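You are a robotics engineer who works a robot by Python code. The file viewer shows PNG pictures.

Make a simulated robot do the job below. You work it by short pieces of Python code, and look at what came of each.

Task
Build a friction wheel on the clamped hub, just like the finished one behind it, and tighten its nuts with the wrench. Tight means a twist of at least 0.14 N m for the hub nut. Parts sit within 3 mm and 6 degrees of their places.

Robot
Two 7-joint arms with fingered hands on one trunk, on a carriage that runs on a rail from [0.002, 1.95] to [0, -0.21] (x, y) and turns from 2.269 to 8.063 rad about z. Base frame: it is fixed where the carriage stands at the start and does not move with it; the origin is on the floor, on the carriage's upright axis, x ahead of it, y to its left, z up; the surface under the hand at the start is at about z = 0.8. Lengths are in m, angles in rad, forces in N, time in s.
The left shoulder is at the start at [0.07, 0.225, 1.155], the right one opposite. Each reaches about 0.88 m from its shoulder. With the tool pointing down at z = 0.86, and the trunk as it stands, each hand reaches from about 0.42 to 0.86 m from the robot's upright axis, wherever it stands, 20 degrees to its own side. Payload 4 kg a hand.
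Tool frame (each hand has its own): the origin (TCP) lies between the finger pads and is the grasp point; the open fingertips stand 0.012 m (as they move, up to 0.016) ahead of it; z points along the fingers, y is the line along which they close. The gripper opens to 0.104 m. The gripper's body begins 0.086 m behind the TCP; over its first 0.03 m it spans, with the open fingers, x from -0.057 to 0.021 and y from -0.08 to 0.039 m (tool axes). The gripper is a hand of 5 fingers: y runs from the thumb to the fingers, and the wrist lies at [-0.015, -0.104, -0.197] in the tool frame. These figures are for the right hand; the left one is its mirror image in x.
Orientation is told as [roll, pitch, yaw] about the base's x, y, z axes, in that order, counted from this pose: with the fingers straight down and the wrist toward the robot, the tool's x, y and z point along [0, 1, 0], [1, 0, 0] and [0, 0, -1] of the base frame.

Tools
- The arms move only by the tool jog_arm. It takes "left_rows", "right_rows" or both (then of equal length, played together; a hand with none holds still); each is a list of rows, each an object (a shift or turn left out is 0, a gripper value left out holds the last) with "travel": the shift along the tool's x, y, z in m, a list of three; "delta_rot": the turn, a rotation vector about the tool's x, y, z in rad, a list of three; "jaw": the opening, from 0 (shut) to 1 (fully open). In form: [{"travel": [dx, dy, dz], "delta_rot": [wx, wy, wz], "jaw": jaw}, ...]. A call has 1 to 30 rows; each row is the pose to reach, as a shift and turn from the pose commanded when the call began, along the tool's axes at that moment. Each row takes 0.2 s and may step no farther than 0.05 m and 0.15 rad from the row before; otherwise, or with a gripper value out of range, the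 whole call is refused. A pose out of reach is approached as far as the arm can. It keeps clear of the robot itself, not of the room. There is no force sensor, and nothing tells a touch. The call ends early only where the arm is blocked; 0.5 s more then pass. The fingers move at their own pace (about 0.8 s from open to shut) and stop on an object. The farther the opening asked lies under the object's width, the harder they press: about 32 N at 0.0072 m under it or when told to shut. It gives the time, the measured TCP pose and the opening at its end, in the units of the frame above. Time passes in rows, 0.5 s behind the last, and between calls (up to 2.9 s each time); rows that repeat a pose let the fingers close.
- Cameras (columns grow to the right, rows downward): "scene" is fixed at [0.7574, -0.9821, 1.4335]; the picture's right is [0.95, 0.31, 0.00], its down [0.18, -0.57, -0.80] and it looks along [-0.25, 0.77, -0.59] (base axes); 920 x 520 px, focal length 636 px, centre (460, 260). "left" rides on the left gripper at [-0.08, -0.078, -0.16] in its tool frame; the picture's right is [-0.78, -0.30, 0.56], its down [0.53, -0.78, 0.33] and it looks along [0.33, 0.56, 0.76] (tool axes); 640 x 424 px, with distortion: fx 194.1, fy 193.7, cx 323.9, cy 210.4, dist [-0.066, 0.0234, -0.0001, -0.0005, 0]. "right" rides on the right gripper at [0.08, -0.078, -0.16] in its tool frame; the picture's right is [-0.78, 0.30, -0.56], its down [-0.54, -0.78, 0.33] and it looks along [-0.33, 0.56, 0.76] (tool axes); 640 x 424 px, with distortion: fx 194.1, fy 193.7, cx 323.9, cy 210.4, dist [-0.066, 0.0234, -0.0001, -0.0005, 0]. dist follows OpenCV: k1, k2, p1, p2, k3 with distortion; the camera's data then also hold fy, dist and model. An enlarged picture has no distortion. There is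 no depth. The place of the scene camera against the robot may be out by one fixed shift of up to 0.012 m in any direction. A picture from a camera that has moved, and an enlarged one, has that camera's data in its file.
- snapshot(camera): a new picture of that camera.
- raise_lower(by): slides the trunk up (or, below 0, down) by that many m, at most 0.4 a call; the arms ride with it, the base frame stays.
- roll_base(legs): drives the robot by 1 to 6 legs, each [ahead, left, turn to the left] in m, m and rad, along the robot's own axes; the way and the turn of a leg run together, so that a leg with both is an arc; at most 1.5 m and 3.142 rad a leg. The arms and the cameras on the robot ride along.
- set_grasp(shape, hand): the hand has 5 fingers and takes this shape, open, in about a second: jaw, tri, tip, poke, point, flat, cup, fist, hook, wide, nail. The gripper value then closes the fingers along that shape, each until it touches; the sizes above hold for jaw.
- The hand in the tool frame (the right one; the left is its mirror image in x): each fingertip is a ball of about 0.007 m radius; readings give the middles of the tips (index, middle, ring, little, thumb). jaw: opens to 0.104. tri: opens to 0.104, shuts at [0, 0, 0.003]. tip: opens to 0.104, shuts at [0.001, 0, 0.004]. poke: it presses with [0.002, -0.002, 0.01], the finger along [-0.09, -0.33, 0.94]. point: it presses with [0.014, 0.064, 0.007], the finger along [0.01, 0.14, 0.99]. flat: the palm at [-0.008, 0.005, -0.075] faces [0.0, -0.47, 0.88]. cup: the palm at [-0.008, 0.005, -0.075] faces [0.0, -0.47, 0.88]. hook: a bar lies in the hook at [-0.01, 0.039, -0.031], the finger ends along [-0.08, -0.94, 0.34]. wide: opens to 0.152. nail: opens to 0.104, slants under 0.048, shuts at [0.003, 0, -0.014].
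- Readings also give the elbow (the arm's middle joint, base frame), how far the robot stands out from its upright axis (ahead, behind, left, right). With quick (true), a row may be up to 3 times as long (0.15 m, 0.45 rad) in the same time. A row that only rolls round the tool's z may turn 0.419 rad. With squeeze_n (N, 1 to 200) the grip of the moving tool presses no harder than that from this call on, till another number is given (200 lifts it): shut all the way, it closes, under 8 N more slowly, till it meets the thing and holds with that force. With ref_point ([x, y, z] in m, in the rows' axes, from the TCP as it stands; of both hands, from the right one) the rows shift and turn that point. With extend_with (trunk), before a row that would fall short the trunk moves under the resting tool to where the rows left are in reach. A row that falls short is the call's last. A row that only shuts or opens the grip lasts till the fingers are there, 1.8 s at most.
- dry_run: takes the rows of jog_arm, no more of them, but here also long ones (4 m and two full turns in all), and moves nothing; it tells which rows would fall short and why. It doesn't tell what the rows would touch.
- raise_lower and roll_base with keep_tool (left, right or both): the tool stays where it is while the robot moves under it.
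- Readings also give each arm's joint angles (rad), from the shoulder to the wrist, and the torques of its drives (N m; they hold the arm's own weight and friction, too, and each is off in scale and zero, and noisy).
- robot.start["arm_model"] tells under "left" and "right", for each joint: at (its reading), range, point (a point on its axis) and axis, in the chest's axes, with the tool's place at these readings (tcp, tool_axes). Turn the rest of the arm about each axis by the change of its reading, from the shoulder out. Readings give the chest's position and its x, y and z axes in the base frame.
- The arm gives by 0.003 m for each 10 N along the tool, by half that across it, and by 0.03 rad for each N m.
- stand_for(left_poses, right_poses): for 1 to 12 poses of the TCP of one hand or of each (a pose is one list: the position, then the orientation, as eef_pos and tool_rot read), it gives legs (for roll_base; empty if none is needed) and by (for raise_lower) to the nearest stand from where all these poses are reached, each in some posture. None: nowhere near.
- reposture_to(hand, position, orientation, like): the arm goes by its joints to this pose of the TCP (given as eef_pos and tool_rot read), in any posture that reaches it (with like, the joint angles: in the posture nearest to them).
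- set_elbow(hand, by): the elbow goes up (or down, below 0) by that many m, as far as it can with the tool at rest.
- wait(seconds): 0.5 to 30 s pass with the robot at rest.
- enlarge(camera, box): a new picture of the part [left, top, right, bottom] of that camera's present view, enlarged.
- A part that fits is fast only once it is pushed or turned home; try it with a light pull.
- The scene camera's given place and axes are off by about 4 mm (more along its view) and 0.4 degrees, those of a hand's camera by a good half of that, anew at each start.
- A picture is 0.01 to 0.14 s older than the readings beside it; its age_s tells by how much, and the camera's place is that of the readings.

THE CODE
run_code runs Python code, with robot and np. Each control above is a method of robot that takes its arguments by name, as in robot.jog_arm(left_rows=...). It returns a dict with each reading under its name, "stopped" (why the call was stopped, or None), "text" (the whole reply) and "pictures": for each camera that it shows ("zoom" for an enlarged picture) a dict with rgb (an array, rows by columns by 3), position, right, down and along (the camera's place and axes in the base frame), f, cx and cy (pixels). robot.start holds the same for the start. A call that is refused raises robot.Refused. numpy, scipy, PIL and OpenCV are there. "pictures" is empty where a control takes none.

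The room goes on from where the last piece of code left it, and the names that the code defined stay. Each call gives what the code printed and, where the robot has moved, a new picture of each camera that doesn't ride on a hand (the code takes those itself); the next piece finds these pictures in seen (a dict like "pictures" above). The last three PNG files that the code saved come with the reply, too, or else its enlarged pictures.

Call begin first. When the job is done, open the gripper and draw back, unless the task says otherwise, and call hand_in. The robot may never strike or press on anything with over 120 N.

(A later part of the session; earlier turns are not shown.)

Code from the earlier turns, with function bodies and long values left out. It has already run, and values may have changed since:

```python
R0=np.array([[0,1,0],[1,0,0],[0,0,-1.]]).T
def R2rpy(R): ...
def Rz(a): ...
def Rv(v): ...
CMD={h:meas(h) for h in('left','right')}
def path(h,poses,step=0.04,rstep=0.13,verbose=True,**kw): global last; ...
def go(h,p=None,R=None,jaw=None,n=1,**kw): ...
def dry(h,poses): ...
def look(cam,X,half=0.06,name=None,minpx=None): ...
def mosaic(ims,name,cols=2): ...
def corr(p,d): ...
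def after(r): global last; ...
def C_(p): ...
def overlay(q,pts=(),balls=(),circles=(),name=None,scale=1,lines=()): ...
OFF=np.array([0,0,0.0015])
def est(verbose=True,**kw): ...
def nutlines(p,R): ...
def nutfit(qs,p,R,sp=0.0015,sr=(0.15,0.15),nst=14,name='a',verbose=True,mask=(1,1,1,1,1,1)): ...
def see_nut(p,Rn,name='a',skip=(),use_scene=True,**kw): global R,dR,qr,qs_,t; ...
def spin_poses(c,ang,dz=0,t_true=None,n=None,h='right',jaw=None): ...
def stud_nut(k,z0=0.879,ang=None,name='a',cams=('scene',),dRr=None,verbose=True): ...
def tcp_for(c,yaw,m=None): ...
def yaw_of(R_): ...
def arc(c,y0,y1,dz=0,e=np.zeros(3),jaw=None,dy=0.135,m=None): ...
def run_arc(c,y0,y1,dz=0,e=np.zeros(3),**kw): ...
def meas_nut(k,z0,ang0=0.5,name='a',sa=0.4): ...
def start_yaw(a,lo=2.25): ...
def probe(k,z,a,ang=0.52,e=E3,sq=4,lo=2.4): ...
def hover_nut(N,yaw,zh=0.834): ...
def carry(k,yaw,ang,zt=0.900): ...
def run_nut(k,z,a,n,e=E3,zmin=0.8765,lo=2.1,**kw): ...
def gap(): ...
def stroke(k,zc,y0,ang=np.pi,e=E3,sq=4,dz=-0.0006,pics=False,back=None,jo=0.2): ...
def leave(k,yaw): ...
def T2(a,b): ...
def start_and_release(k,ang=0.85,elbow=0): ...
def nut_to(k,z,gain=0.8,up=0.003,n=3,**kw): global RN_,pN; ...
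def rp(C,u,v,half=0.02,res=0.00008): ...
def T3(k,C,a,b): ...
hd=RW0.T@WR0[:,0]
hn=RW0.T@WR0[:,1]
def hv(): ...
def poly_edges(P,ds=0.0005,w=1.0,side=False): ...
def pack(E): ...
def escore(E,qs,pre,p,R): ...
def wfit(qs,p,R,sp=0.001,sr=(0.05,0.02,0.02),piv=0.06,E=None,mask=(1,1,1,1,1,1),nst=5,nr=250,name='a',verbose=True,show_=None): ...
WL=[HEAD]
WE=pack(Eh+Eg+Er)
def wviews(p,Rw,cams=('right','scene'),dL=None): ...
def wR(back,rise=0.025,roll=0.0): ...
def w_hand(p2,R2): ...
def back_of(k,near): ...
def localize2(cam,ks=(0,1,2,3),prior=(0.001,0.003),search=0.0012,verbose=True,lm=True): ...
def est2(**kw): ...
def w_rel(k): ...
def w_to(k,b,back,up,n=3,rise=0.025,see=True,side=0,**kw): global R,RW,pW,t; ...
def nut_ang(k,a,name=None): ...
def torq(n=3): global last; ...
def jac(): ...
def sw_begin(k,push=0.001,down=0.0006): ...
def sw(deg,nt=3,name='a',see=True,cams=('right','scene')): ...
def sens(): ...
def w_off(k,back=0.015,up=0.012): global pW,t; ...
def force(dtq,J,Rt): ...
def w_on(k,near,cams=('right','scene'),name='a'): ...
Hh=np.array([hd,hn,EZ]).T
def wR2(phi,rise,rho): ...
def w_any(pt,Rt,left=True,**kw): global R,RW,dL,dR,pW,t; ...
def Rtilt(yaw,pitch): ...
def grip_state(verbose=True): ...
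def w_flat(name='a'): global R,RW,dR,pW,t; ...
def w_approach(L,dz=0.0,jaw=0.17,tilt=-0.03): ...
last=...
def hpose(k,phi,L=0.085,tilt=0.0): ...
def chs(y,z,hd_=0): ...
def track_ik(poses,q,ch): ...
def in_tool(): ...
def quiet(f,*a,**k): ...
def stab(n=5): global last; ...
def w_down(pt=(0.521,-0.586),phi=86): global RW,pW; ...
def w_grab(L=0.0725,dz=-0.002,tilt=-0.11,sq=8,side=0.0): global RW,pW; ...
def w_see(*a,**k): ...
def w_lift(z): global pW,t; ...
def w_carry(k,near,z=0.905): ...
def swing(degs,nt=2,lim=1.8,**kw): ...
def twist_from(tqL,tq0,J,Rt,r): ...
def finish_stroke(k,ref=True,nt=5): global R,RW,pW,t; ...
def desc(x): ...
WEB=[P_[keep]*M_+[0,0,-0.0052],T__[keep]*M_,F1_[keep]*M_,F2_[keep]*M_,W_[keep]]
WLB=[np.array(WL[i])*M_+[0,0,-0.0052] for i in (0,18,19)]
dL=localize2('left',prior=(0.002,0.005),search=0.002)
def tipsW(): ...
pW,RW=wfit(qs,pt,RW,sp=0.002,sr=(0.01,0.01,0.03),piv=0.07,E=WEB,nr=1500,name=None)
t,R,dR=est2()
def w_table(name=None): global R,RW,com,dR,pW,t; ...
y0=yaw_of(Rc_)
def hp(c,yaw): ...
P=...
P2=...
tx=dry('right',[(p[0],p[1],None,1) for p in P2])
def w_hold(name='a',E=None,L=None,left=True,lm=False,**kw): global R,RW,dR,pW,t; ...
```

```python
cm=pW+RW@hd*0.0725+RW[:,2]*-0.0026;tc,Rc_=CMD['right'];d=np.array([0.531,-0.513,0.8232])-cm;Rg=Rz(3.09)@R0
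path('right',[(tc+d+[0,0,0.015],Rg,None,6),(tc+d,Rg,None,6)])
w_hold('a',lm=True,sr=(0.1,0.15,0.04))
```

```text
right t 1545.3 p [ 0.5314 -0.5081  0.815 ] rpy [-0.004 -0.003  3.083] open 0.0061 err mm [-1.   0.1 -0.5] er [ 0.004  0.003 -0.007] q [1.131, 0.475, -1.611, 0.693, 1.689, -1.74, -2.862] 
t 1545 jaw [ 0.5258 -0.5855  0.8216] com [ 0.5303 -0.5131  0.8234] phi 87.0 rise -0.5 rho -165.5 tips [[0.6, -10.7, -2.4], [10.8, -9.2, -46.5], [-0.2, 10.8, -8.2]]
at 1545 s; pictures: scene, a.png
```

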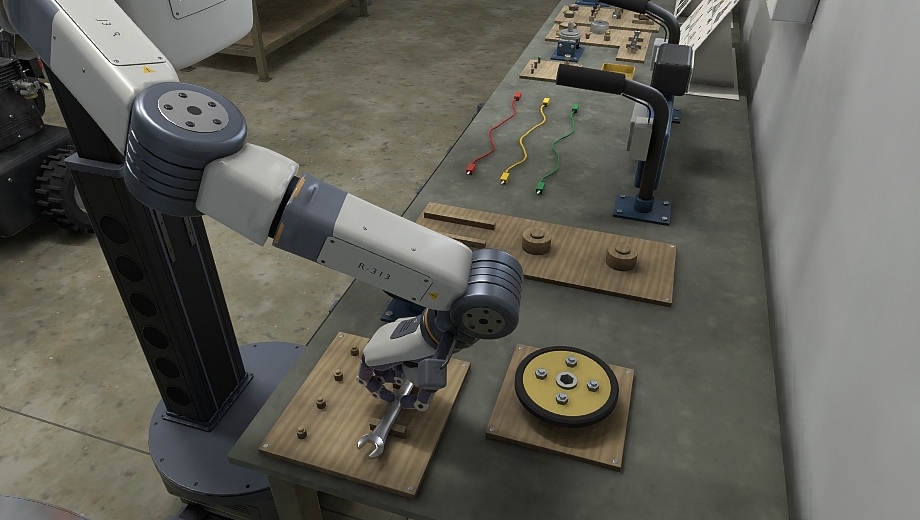

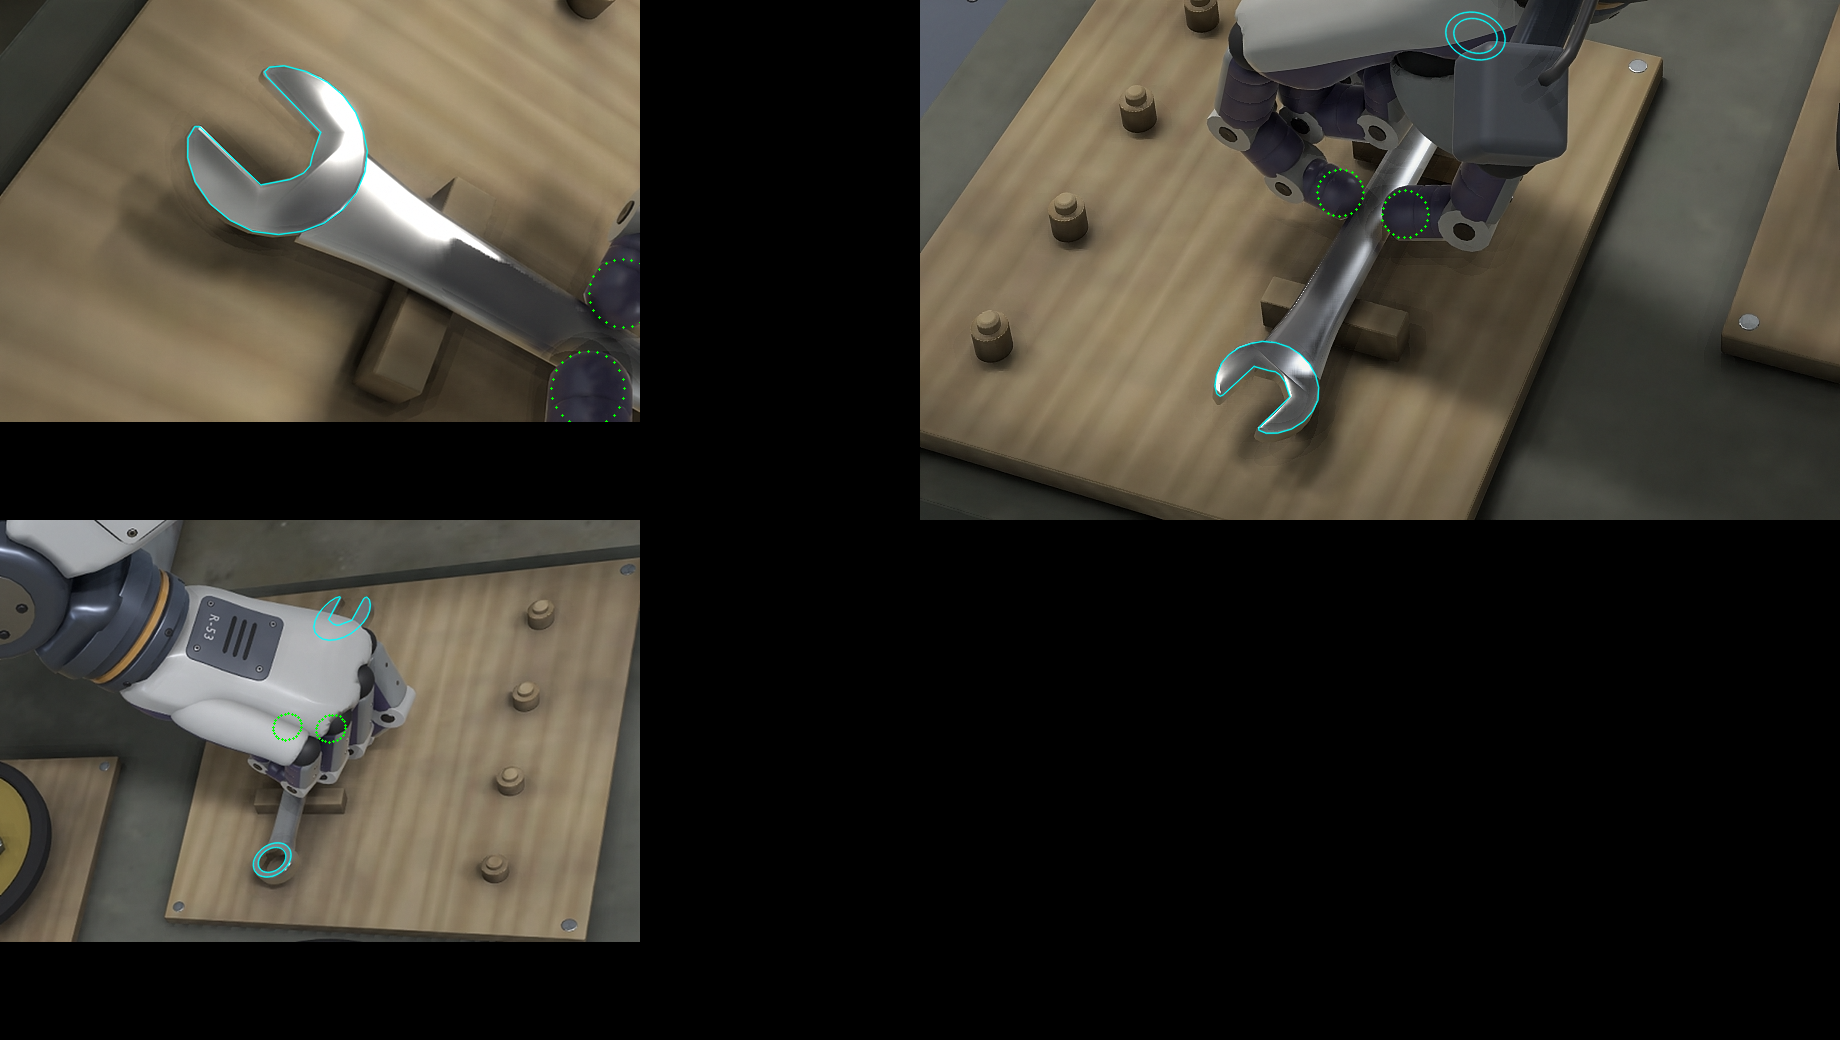

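```python
tc,Rc_=CMD['right'];path('right',[(tc-[0,0,0.0005],Rc_,0.12,2),(tc-[0,0,0.0005],Rc_,0.22,2),(tc+[0,0,0.06],Rc_,None,5)])
after(robot.set_grasp(shape='tri',hand='right'));go('right',jaw=0.25,n=2)
def w_rest(E=None,L=None,name='a',**kw):
    global t,R,dR,pW,RW
    t,R,dR=quiet(est,skip=('stud','ns2'));hw=RW@hd;c=pW+hw*0.07
    qs=[corr(look('right',pW+hw*0.012,0.035),dR),C_(look('scene',c-hw*0.02,0.065)),corr(look('left',c+hw*0.03,0.09),dL),corr(look('right',pW+hw*0.07,0.08),dR)]
    a=dict(sp=0.0015,sr=(0.1,0.02,0.04),piv=0.0725,nr=2500,nst=8);a.update(kw)
    pW,RW=wfit(qs[:3],pW,RW,E=E or WEB,name=None,verbose=False,**a)
    T=tipsW();cm=pW+RW@hd*0.0725+RW[:,2]*-0.0026;hw=RW@hd
    print('t %.0f jaw'%last['time'],np.round(pW,4),'com',np.round(cm,4),'phi %.1f rise %.1f rho %.1f'%(np.degrees(np.arctan2(hw[1],hw[0])),np.degrees(np.arcsin(hw[2])),np.degrees(np.arctan2((RW@hn)[2],RW[2,2]))),'tips',np.round((T[[0,1,4]]-cm)@RW@Hh*1000,1).tolist())
    if name: mosaic([overlay(q,balls=[(x,0.007) for x in T[[0,1,4]]],lines=[pW+l@RW.T for l in (L or WLB)]) for q in qs],name)
    return cm
RW=wR2(np.radians(87),0,np.pi);pW[2]=0.8197;cm=w_rest();print(last['right_fingertips'])
```

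```text
right t 1548.2 p [ 0.531  -0.507   0.8751] rpy [-0.004 -0.003  3.083] open 0.0222 err mm [-1.4  1.2 -0.4] er [ 0.004  0.003 -0.007] q [1.206, 0.585, -1.566, 0.909, 1.702, -1.829, -2.744] 
right t 1551.2 p [ 0.5313 -0.5084  0.8747] rpy [-0.004 -0.003  3.083] open 0.0258 err mm [ 0.  -0.1  0.1] er [0. 0. 0.] q [1.204, 0.583, -1.566, 0.908, 1.702, -1.829, -2.744] 
t 1551 jaw [ 0.5263 -0.5852  0.8199] com [ 0.5301 -0.5128  0.8219] phi 87.0 rise -0.5 rho 179.8 tips [[-5.7, -20.1, -46.7], [11.7, -20.9, -47.2], [2.7, 19.9, -48.3]]
[[0.0093, 0.0196, 0.0049], [-0.0081, 0.0205, 0.0046], [-0.0252, -0.0067, -0.0558], [-0.0359, -0.0084, -0.0625], [0.0006, -0.0203, 0.003]]
at 1551 s; pictures: scene, a.png
```

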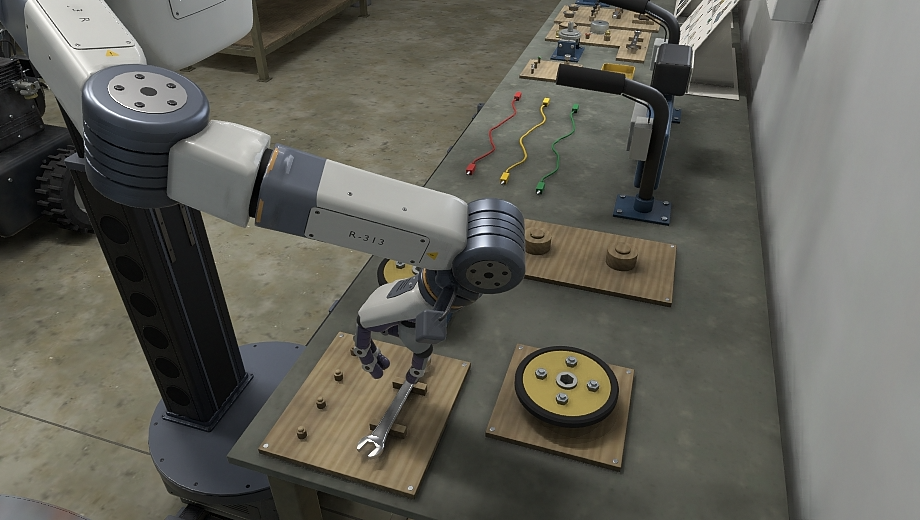

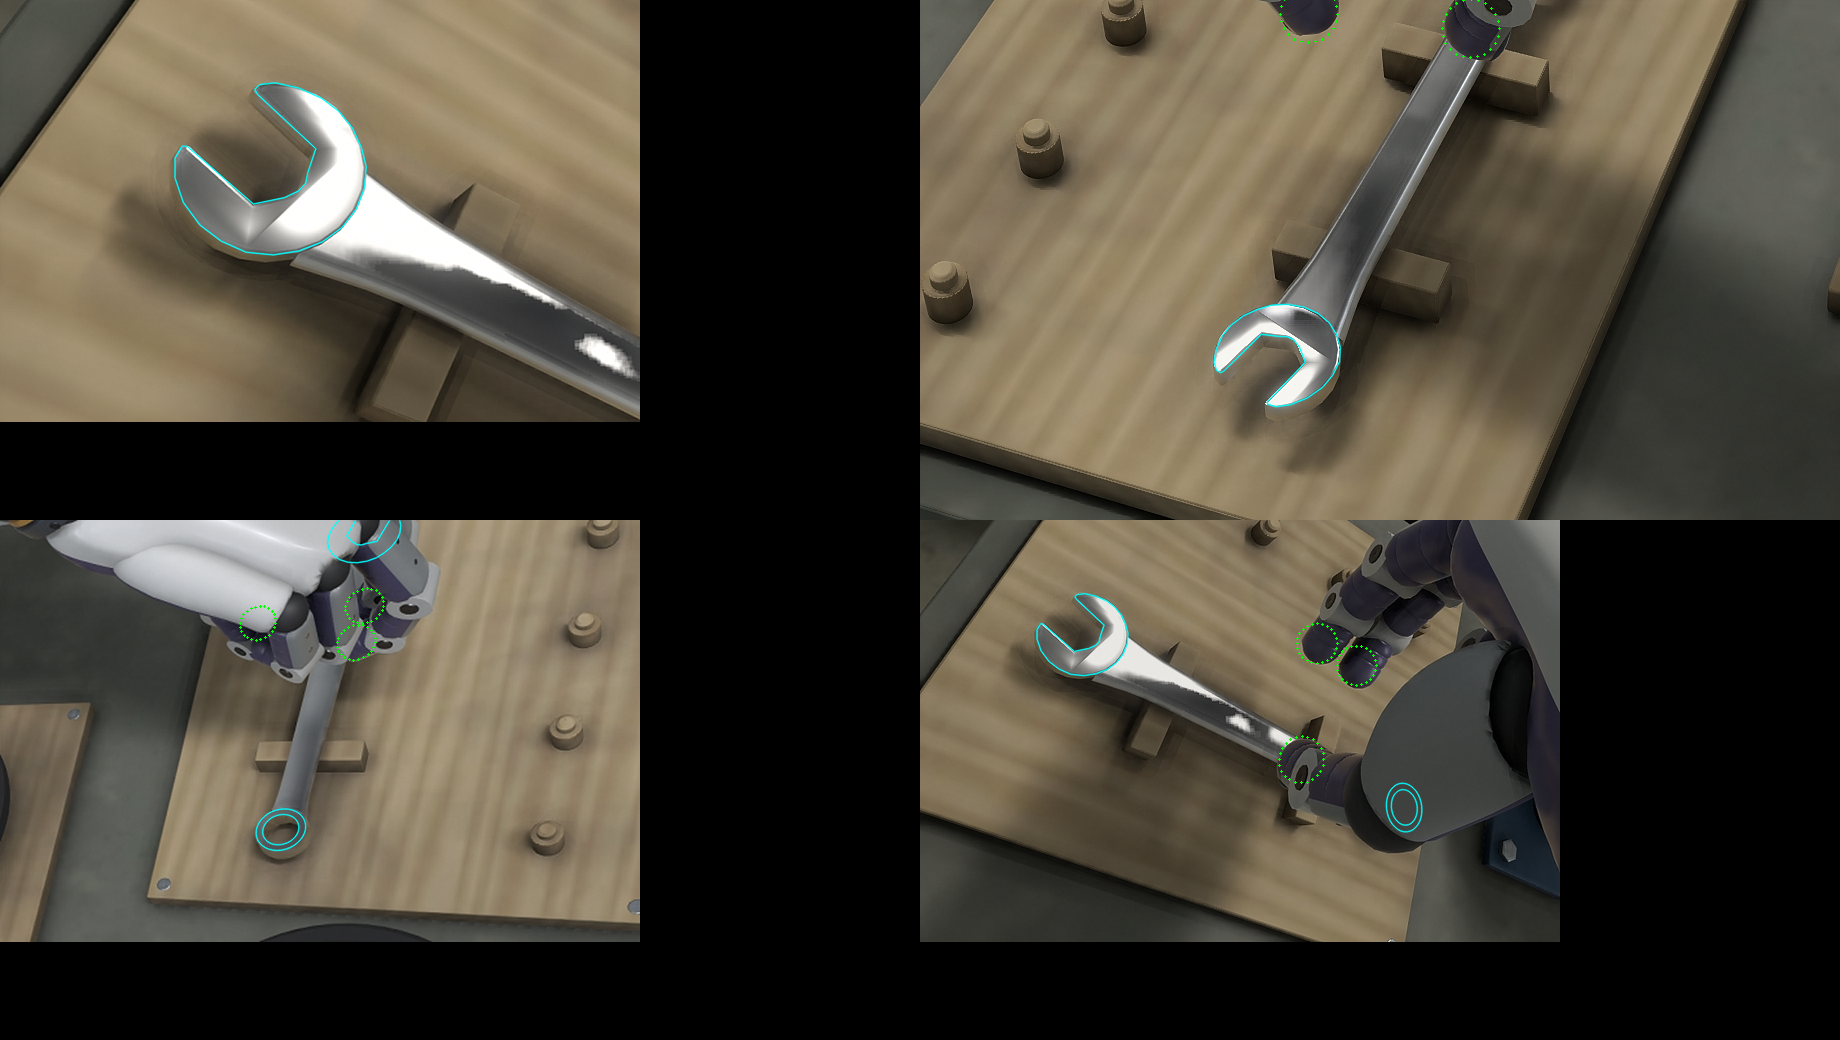

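```python
PHI=np.arctan2(*(RW@hd)[1::-1]);YW=PHI+np.pi/2
for pit in (-0.8,-0.6,-0.45,-0.3,0.3,0.5,0.7,0.9):
    Rg=Rtilt(YW,pit);tx=dry('right',[(cm+[0,0,0.03],Rtilt(YW,pit/2),None,1),(cm+[0,0,0.004],Rg,None,1)]);print(pit,tx.split('\n')[0][:260])
print(last['right_joint angles'],[k for k in last if 'chest' in k], last.get('chest'))
```

```text
-0.8 right hand would fall short: row 1, 2 (row 1: joint 6, 7 at its end (1 is at the shoulder); short by 0.012 m and 0.209 rad; no clear posture reaches the last pose from here; with extend_with the robot looks for a place from which the rows are in reach)
-0.6 right hand would fall short: row 1, 2 (row 1: joint 6, 7 at its end (1 is at the shoulder); short by 0.009 m and 0.105 rad; no clear posture reaches the last pose from here; with extend_with the robot looks for a place from which the rows are in reach)
-0.45 right hand would fall short: row 1, 2 (row 1: joint 6, 7 at its end (1 is at the shoulder); short by 0.005 m and 0.035 rad; no clear posture reaches the last pose from here; it does with the tool turned by [-0.017, -0.524, 0.0] rad about the base axes; with ex
-0.3 right hand would fall short: row 2 (row 2: joint 6, 7 at its end (1 is at the shoulder); short by 0.023 m and 0.14 rad; the last pose is in reach with the trunk moved by -0.1 m; with extend_with the robot looks for a place from which the rows are in reach)
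0.3 every row is in reach
0.5 every row is in reach
0.7 every row is in reach
0.9 every row is in reach
[1.204, 0.583, -1.566, 0.908, 1.702, -1.829, -2.744] ['chest position', 'chest axes'] None
at 1551 s; pictures: scene
```

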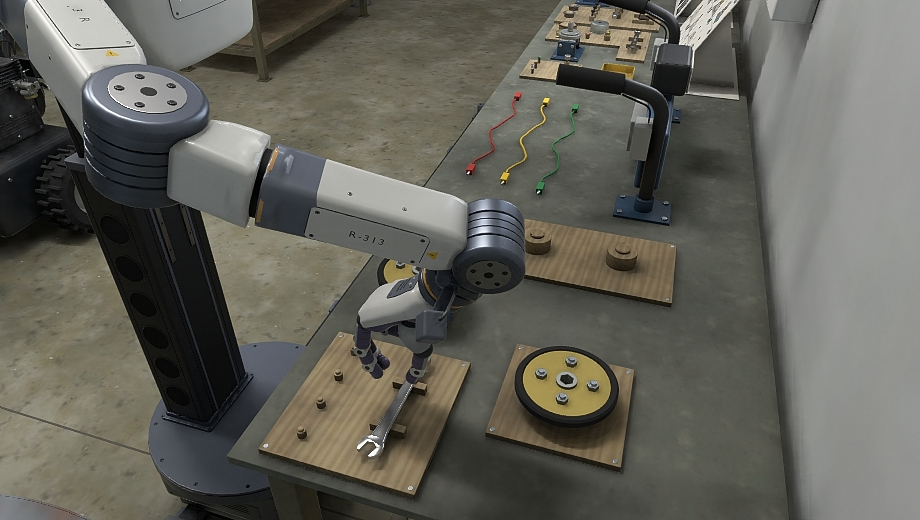

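```python
YW=PHI-np.pi/2
up=cm+[0,0,0.11]
P=[(up,Rz(2.6)@R0,None,5),(up,Rz(1.3)@R0,None,10),(up,Rz(YW)@R0,None,10)]
tx=dry('right',[(p[0],p[1],None,1) for p in P]);print(tx[:200])
if 'short' not in tx:
    path('right',P)
    for pit in (-0.7,-0.5,0.4,0.6):
        Rg=Rtilt(YW,pit);tx=dry('right',[(cm+[0,0,0.03],Rtilt(YW,pit/2),None,1),(cm+[0,0,0.0],Rg,None,1)]);print(pit,tx.split('\n')[0][:260])
print(last['right_elbow'])
```

```text
every row is in reach
right fingertips at the last pose, as now bent (base frame): [[0.551, -0.505, 0.928], [0.55, -0.522, 0.928], [0.522, -0.537, 0.987], [0.52, -0.548, 0.994], [0.509, -0.512, 0.929]
right t 1556.8 p [ 0.5307 -0.5134  0.9319] rpy [ 0.001 -0.003 -0.05 ] open 0.0254 err mm [ 0.6 -0.6 -0. ] er [ 0.001 -0.003  0.003] q [1.016, 1.21, -1.417, 1.957, 0.656, -0.925, 1.101] 
-0.7 every row is in reach
-0.5 every row is in reach
0.4 every row is in reach
0.6 every row is in reach
[0.1919, -0.7261, 1.223]
at 1557 s; pictures: scene
```

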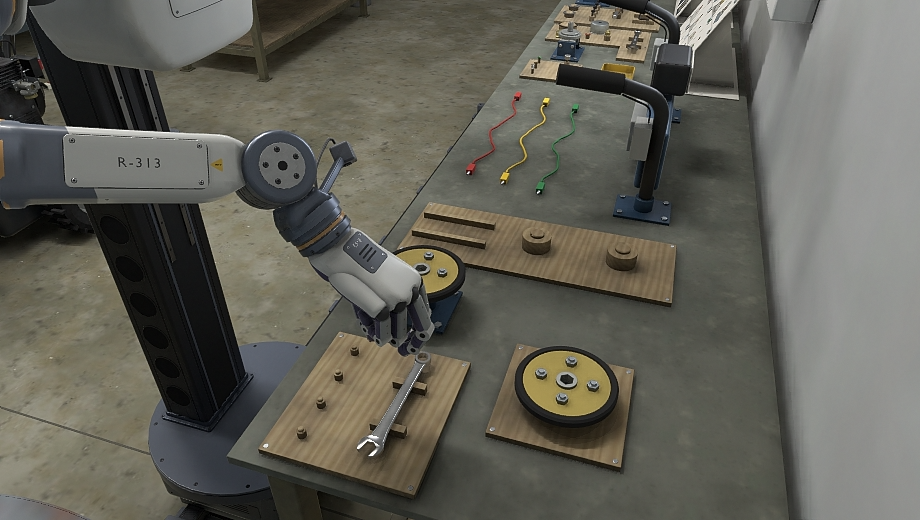

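```python
after(robot.set_elbow(hand='right',by=-0.1))
Rg=Rtilt(YW,-0.42);Fm=np.array([0.0004,-0.0003,0.0038])
g=cm-Rg@Fm+OFF
path('right',[(g+[0,0,0.03],Rg,0.18,8)])
WEA=[np.concatenate([a,b]) for a,b in zip(WE,WEB)]
def w_v(name='a',E=None,cams='rsl',loc=True,**kw):
    global t,R,dR,pW,RW,cm
    if loc: t,R,dR=quiet(est,skip=('stud','ns2'))
    hw=RW@hd;c=pW+hw*0.075
    qs=[C_(look('scene',pW+hw*0.01,0.025)),C_(look('scene',c,0.06)),corr(look('right',c+hw*0.04,0.055),dR),corr(look('left',c,0.07),dL)]
    a=dict(sp=0.001,sr=(0.1,0.02,0.03),piv=0.0725,nr=2000,nst=8);a.update(kw)
    pW,RW=wfit(qs,pW,RW,E=E or WEA,name=None,verbose=False,**a)
    T=tipsW();cm=pW+RW@hd*0.0725+RW[:,2]*-0.0026;hw=RW@hd
    print('t %.0f jaw'%last['time'],np.round(pW,4),'com',np.round(cm,4),'phi %.1f rise %.1f rho %.1f'%(np.degrees(np.arctan2(hw[1],hw[0])),np.degrees(np.arcsin(hw[2])),np.degrees(np.arctan2((RW@hn)[2],RW[2,2]))),'tips',np.round((T[[0,1,4]]-cm)@RW@Hh*1000,1).tolist())
    if name: mosaic([overlay(q,balls=[(x,0.007) for x in T[[0,1,4]]],lines=[pW+l@RW.T for l in (WLB if (q['position']-cm)@RW[:,2]<0 else WL)]) for q in qs],name)
w_v()
print('true-cmd',t-CMD['right'][0]+OFF)
```

```text
right t 1560.4 p [ 0.5286 -0.5126  0.8581] rpy [-0.007 -0.422 -0.058] open 0.0188 err mm [-0.2  0.6  1.1] er [-0.006 -0.002 -0.008] q [-0.054, 0.873, -0.457, 1.897, -0.213, -0.674, 1.152] 
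t 1560 jaw [ 0.526  -0.5853  0.8199] com [ 0.5299 -0.5129  0.8225] phi 87.0 rise -0.0 rho -179.0 tips [[9.4, 14.9, -37.8], [-7.6, 13.4, -37.6], [0.6, -16.3, -22.9]]
true-cmd [-0.0008  0.0005  0.0008]
at 1560 s; pictures: scene, a.png
```

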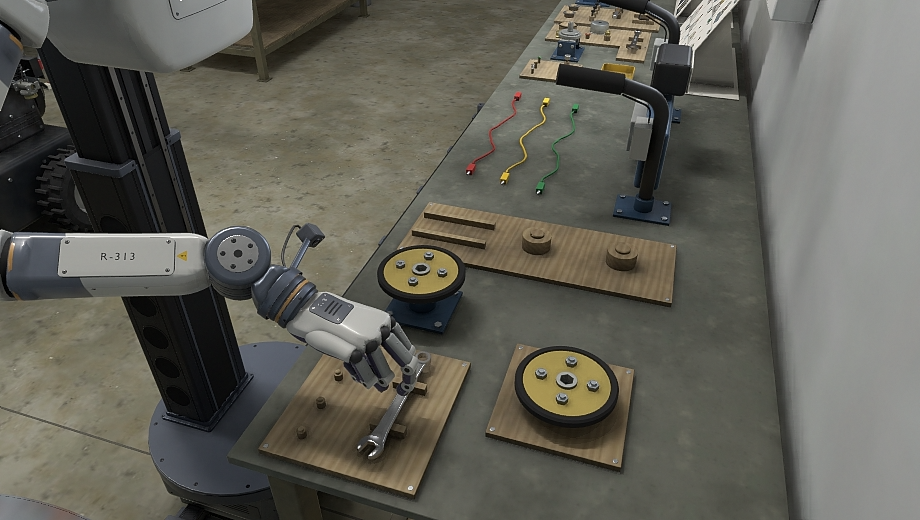

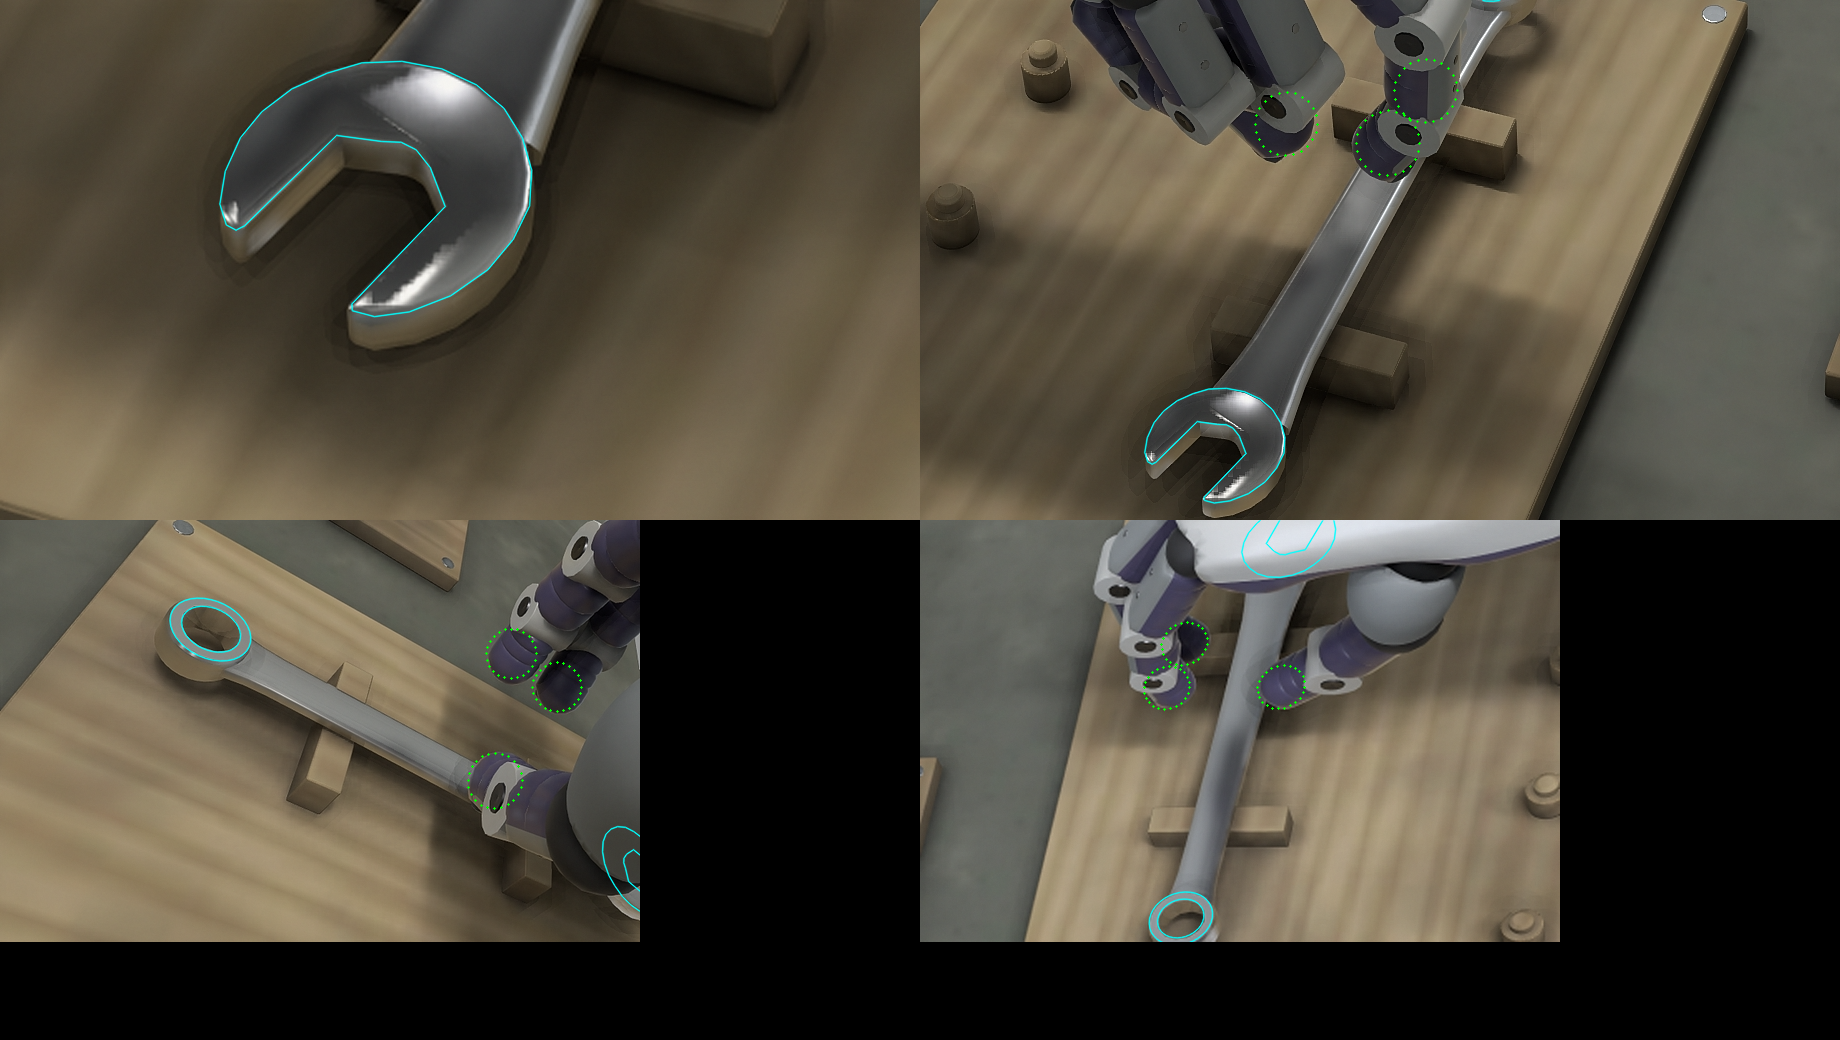

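```python
tc,Rc_=CMD['right'];g=tc+[0.0012,-0.0005,-0.0295]
path('right',[(g+[0,0,0.008],Rg,None,3),(g,Rg,None,3)]);print(last['right_joint torques'])
path('right',[(g,Rg,0.0,1),(g,Rg,0.0,2)],squeeze_n=8);print(last['right_joint torques'])
w_v(sr=(0.35,0.03,0.03))
```

```text
right t 1561.9 p [ 0.5301 -0.5129  0.8283] rpy [-0.007 -0.422 -0.058] open 0.0188 err mm [0.1 0.8 0.8] er [-0.006 -0.002 -0.008] q [-0.063, 0.808, -0.456, 1.812, -0.279, -0.609, 1.159] 
[5.91, 8.37, 6.35, 5.19, -0.23, 0.31, 0.0]
right t 1563.5 p [ 0.5299 -0.5129  0.8287] rpy [-0.007 -0.422 -0.058] open 0.0062 err mm [-0.1  0.8  1.2] er [-0.006 -0.002 -0.008] q [-0.063, 0.808, -0.456, 1.812, -0.279, -0.611, 1.159] 
[5.9, 8.4, 4.95, 4.2, -0.04, 0.22, 0.01]
t 1564 jaw [ 0.5296 -0.5855  0.8275] com [ 0.5299 -0.5129  0.8291] phi 91.5 rise 0.1 rho -123.1 tips [[6.9, 6.2, -6.1], [-10.0, 5.4, -7.6], [0.9, 2.2, 8.7]]
at 1563 s; pictures: scene, a.png
```

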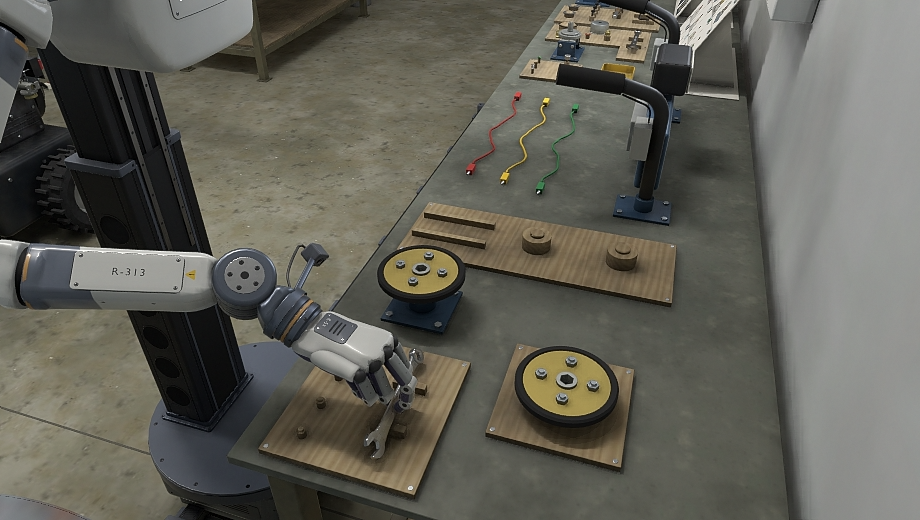

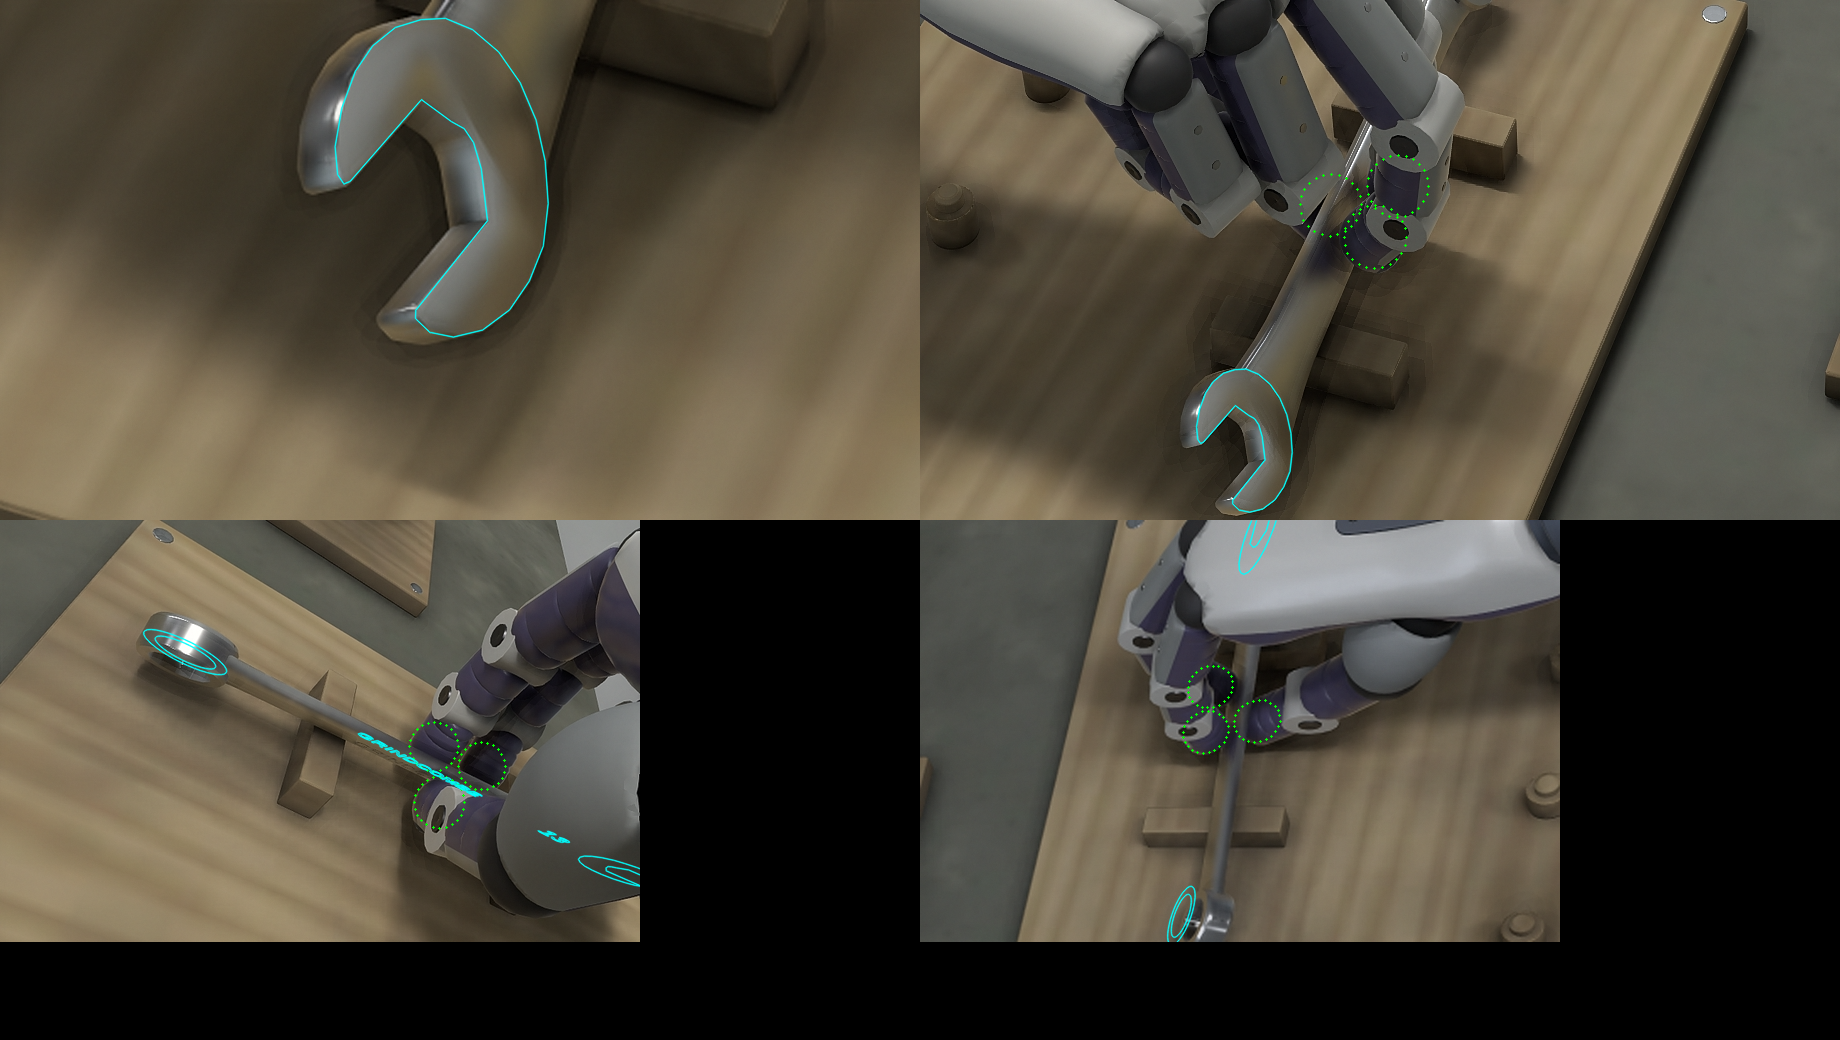

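```python
tc,Rc_=CMD['right'];piv=cm+OFF;ax=np.array([np.cos(PHI),np.sin(PHI),0])
def about(a,sh,tc=tc,Rc_=Rc_,piv=piv):
    D=Rv(ax*a);return piv+D@(tc-piv)+sh,D@Rc_
print(R2rpy(about(0.97,0)[1]))
P=[(*about(0,np.array([0,0,0.004])),None,2)]+[(*about(a,np.array([-0.003*a,0,0.004])),None,1) for a in np.linspace(0.08,0.97,12)]
path('right',P)
D=Rv(ax*0.97);pW=cm+D@(pW-cm)+[-0.003,0,0.003];RW=D@RW
w_v(sr=(0.15,0.05,0.04),sp=0.0015)
```

```text
[ 0.      0.55   -0.0529]
right t 1566.8 p [ 0.5252 -0.5123  0.8335] rpy [-0.005  0.551 -0.061] open 0.0057 err mm [0.7 1.2 0.8] er [-0.004  0.001 -0.006] q [0.639, 0.75, -0.777, 1.391, 0.899, -1.424, 0.463] 
t 1567 jaw [ 0.5199 -0.586   0.8267] com [ 0.5231 -0.5137  0.8316] phi 89.1 rise 4.9 rho -56.7 tips [[7.6, 3.3, -8.6], [-7.8, 3.3, -8.3], [1.9, 2.1, 6.7]]
at 1567 s; pictures: scene, a.png
```

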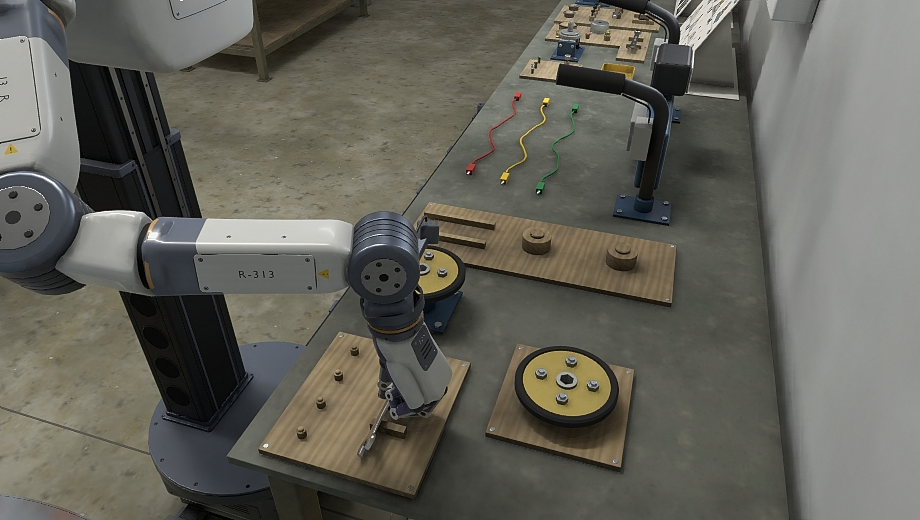

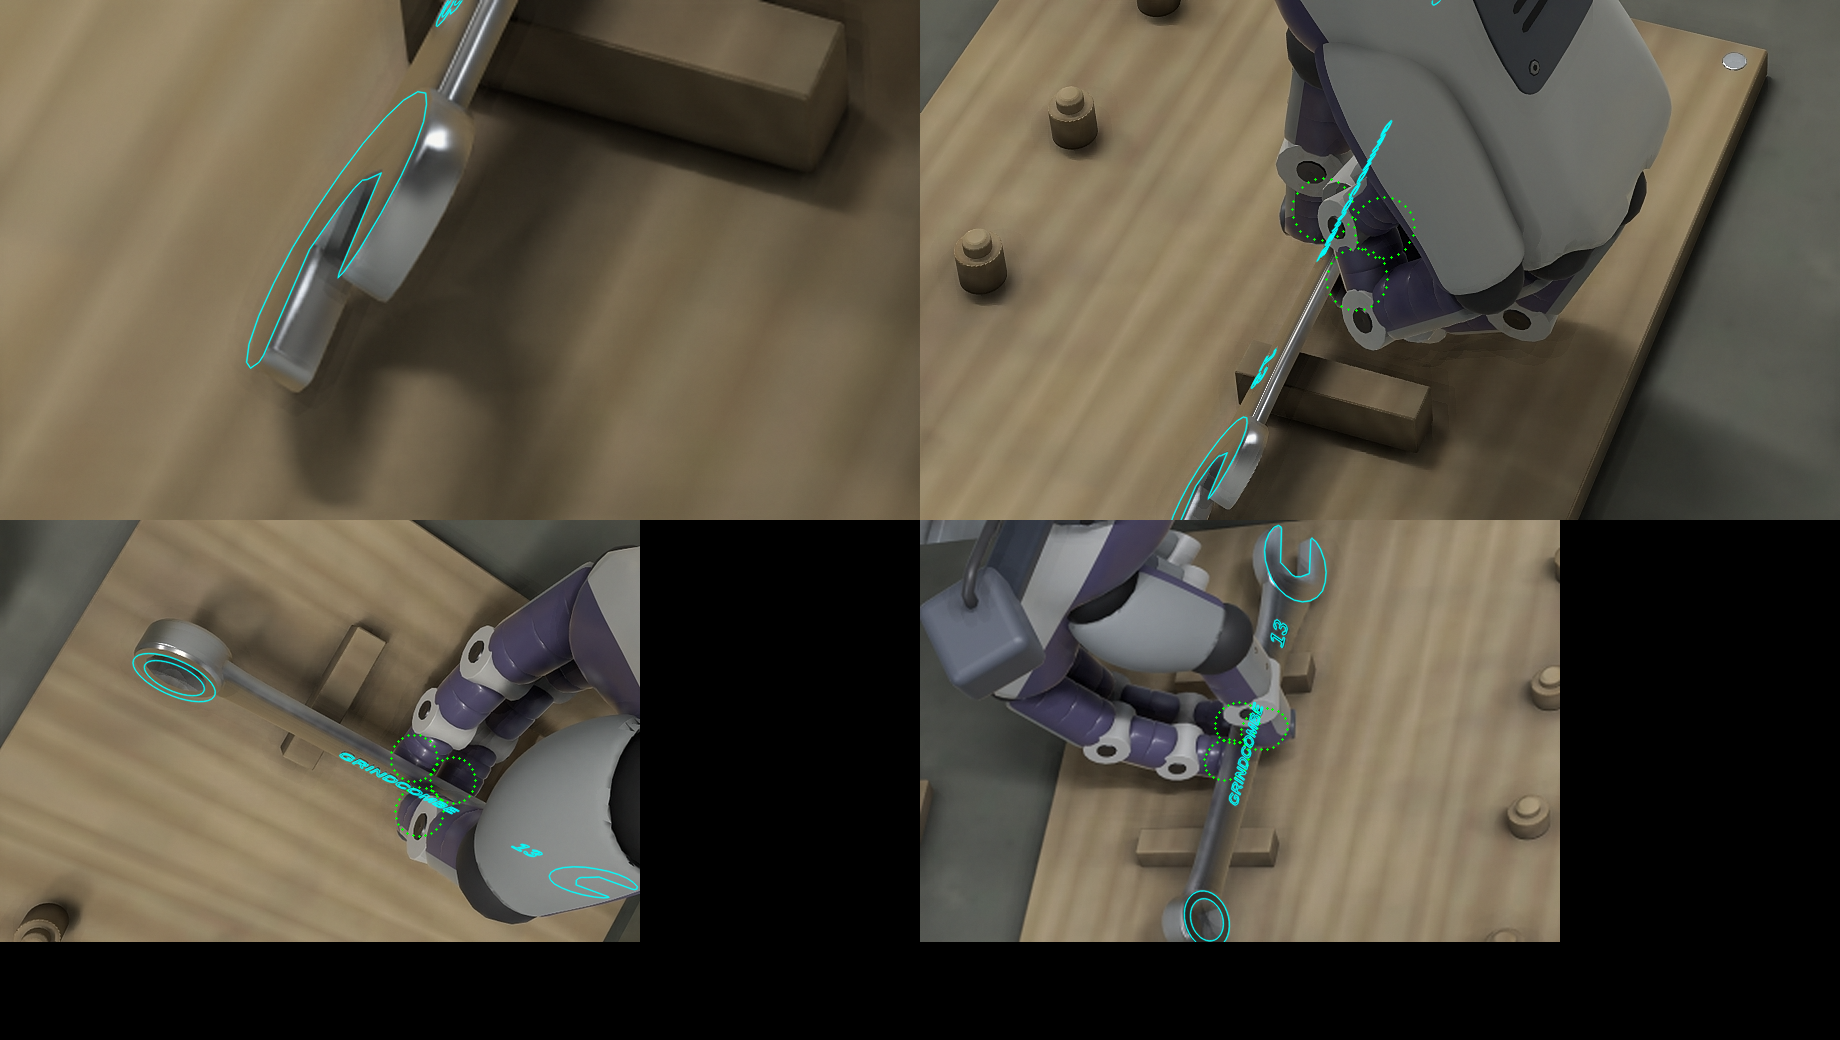

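```python
tc,Rc_=CMD['right'];piv=cm+OFF;sh=np.array([0.003,0,-0.0048])
def about2(a,s):
    D=Rv(ax*a);return piv+D@(tc-piv)+s,D@Rc_
P=[(*about2(0,sh),None,3)]
path('right',P)
P=[(*about2(-0.05,sh+[0.001,0,-0.0003]),0.07,2),(*about2(-0.15,sh+[0.003,0,-0.001]),0.11,2),(*about2(-0.28,sh+[0.005,0,-0.0015]),0.16,2),(*about2(-0.42,sh+[0.006,0,-0.002]),0.22,2),(*about2(-0.55,sh+[0.006,0,-0.002]),0.28,2)]
path('right',P)
RW=wR2(np.radians(88),0,0);pW=np.array([0.527,-0.586,0.8249])
w_v(sr=(0.1,0.02,0.04),sp=0.003,E=WE)
```

```text
right t 1567.8 p [ 0.5289 -0.5123  0.829 ] rpy [-0.006  0.551 -0.065] open 0.0048 err mm [1.4 1.2 1.1] er [-0.005  0.001 -0.009] q [0.642, 0.74, -0.78, 1.367, 0.894, -1.414, 0.454] 
right t 1570.2 p [ 0.5342 -0.5128  0.8269] rpy [-0.002  0.001 -0.058] open 0.0316 err mm [0.7 0.7 0.2] er [-0.002  0.001 -0.005] q [0.318, 0.918, -0.709, 1.744, 0.445, -0.925, 0.812] 
t 1570 jaw [ 0.5282 -0.586   0.8248] com [ 0.5302 -0.5135  0.8227] phi 88.4 rise 0.4 rho 1.0 tips [[8.3, -24.4, -1.0], [-8.2, -24.0, 0.0], [1.4, 20.0, -0.4]]
at 1570 s; pictures: scene, a.png
```

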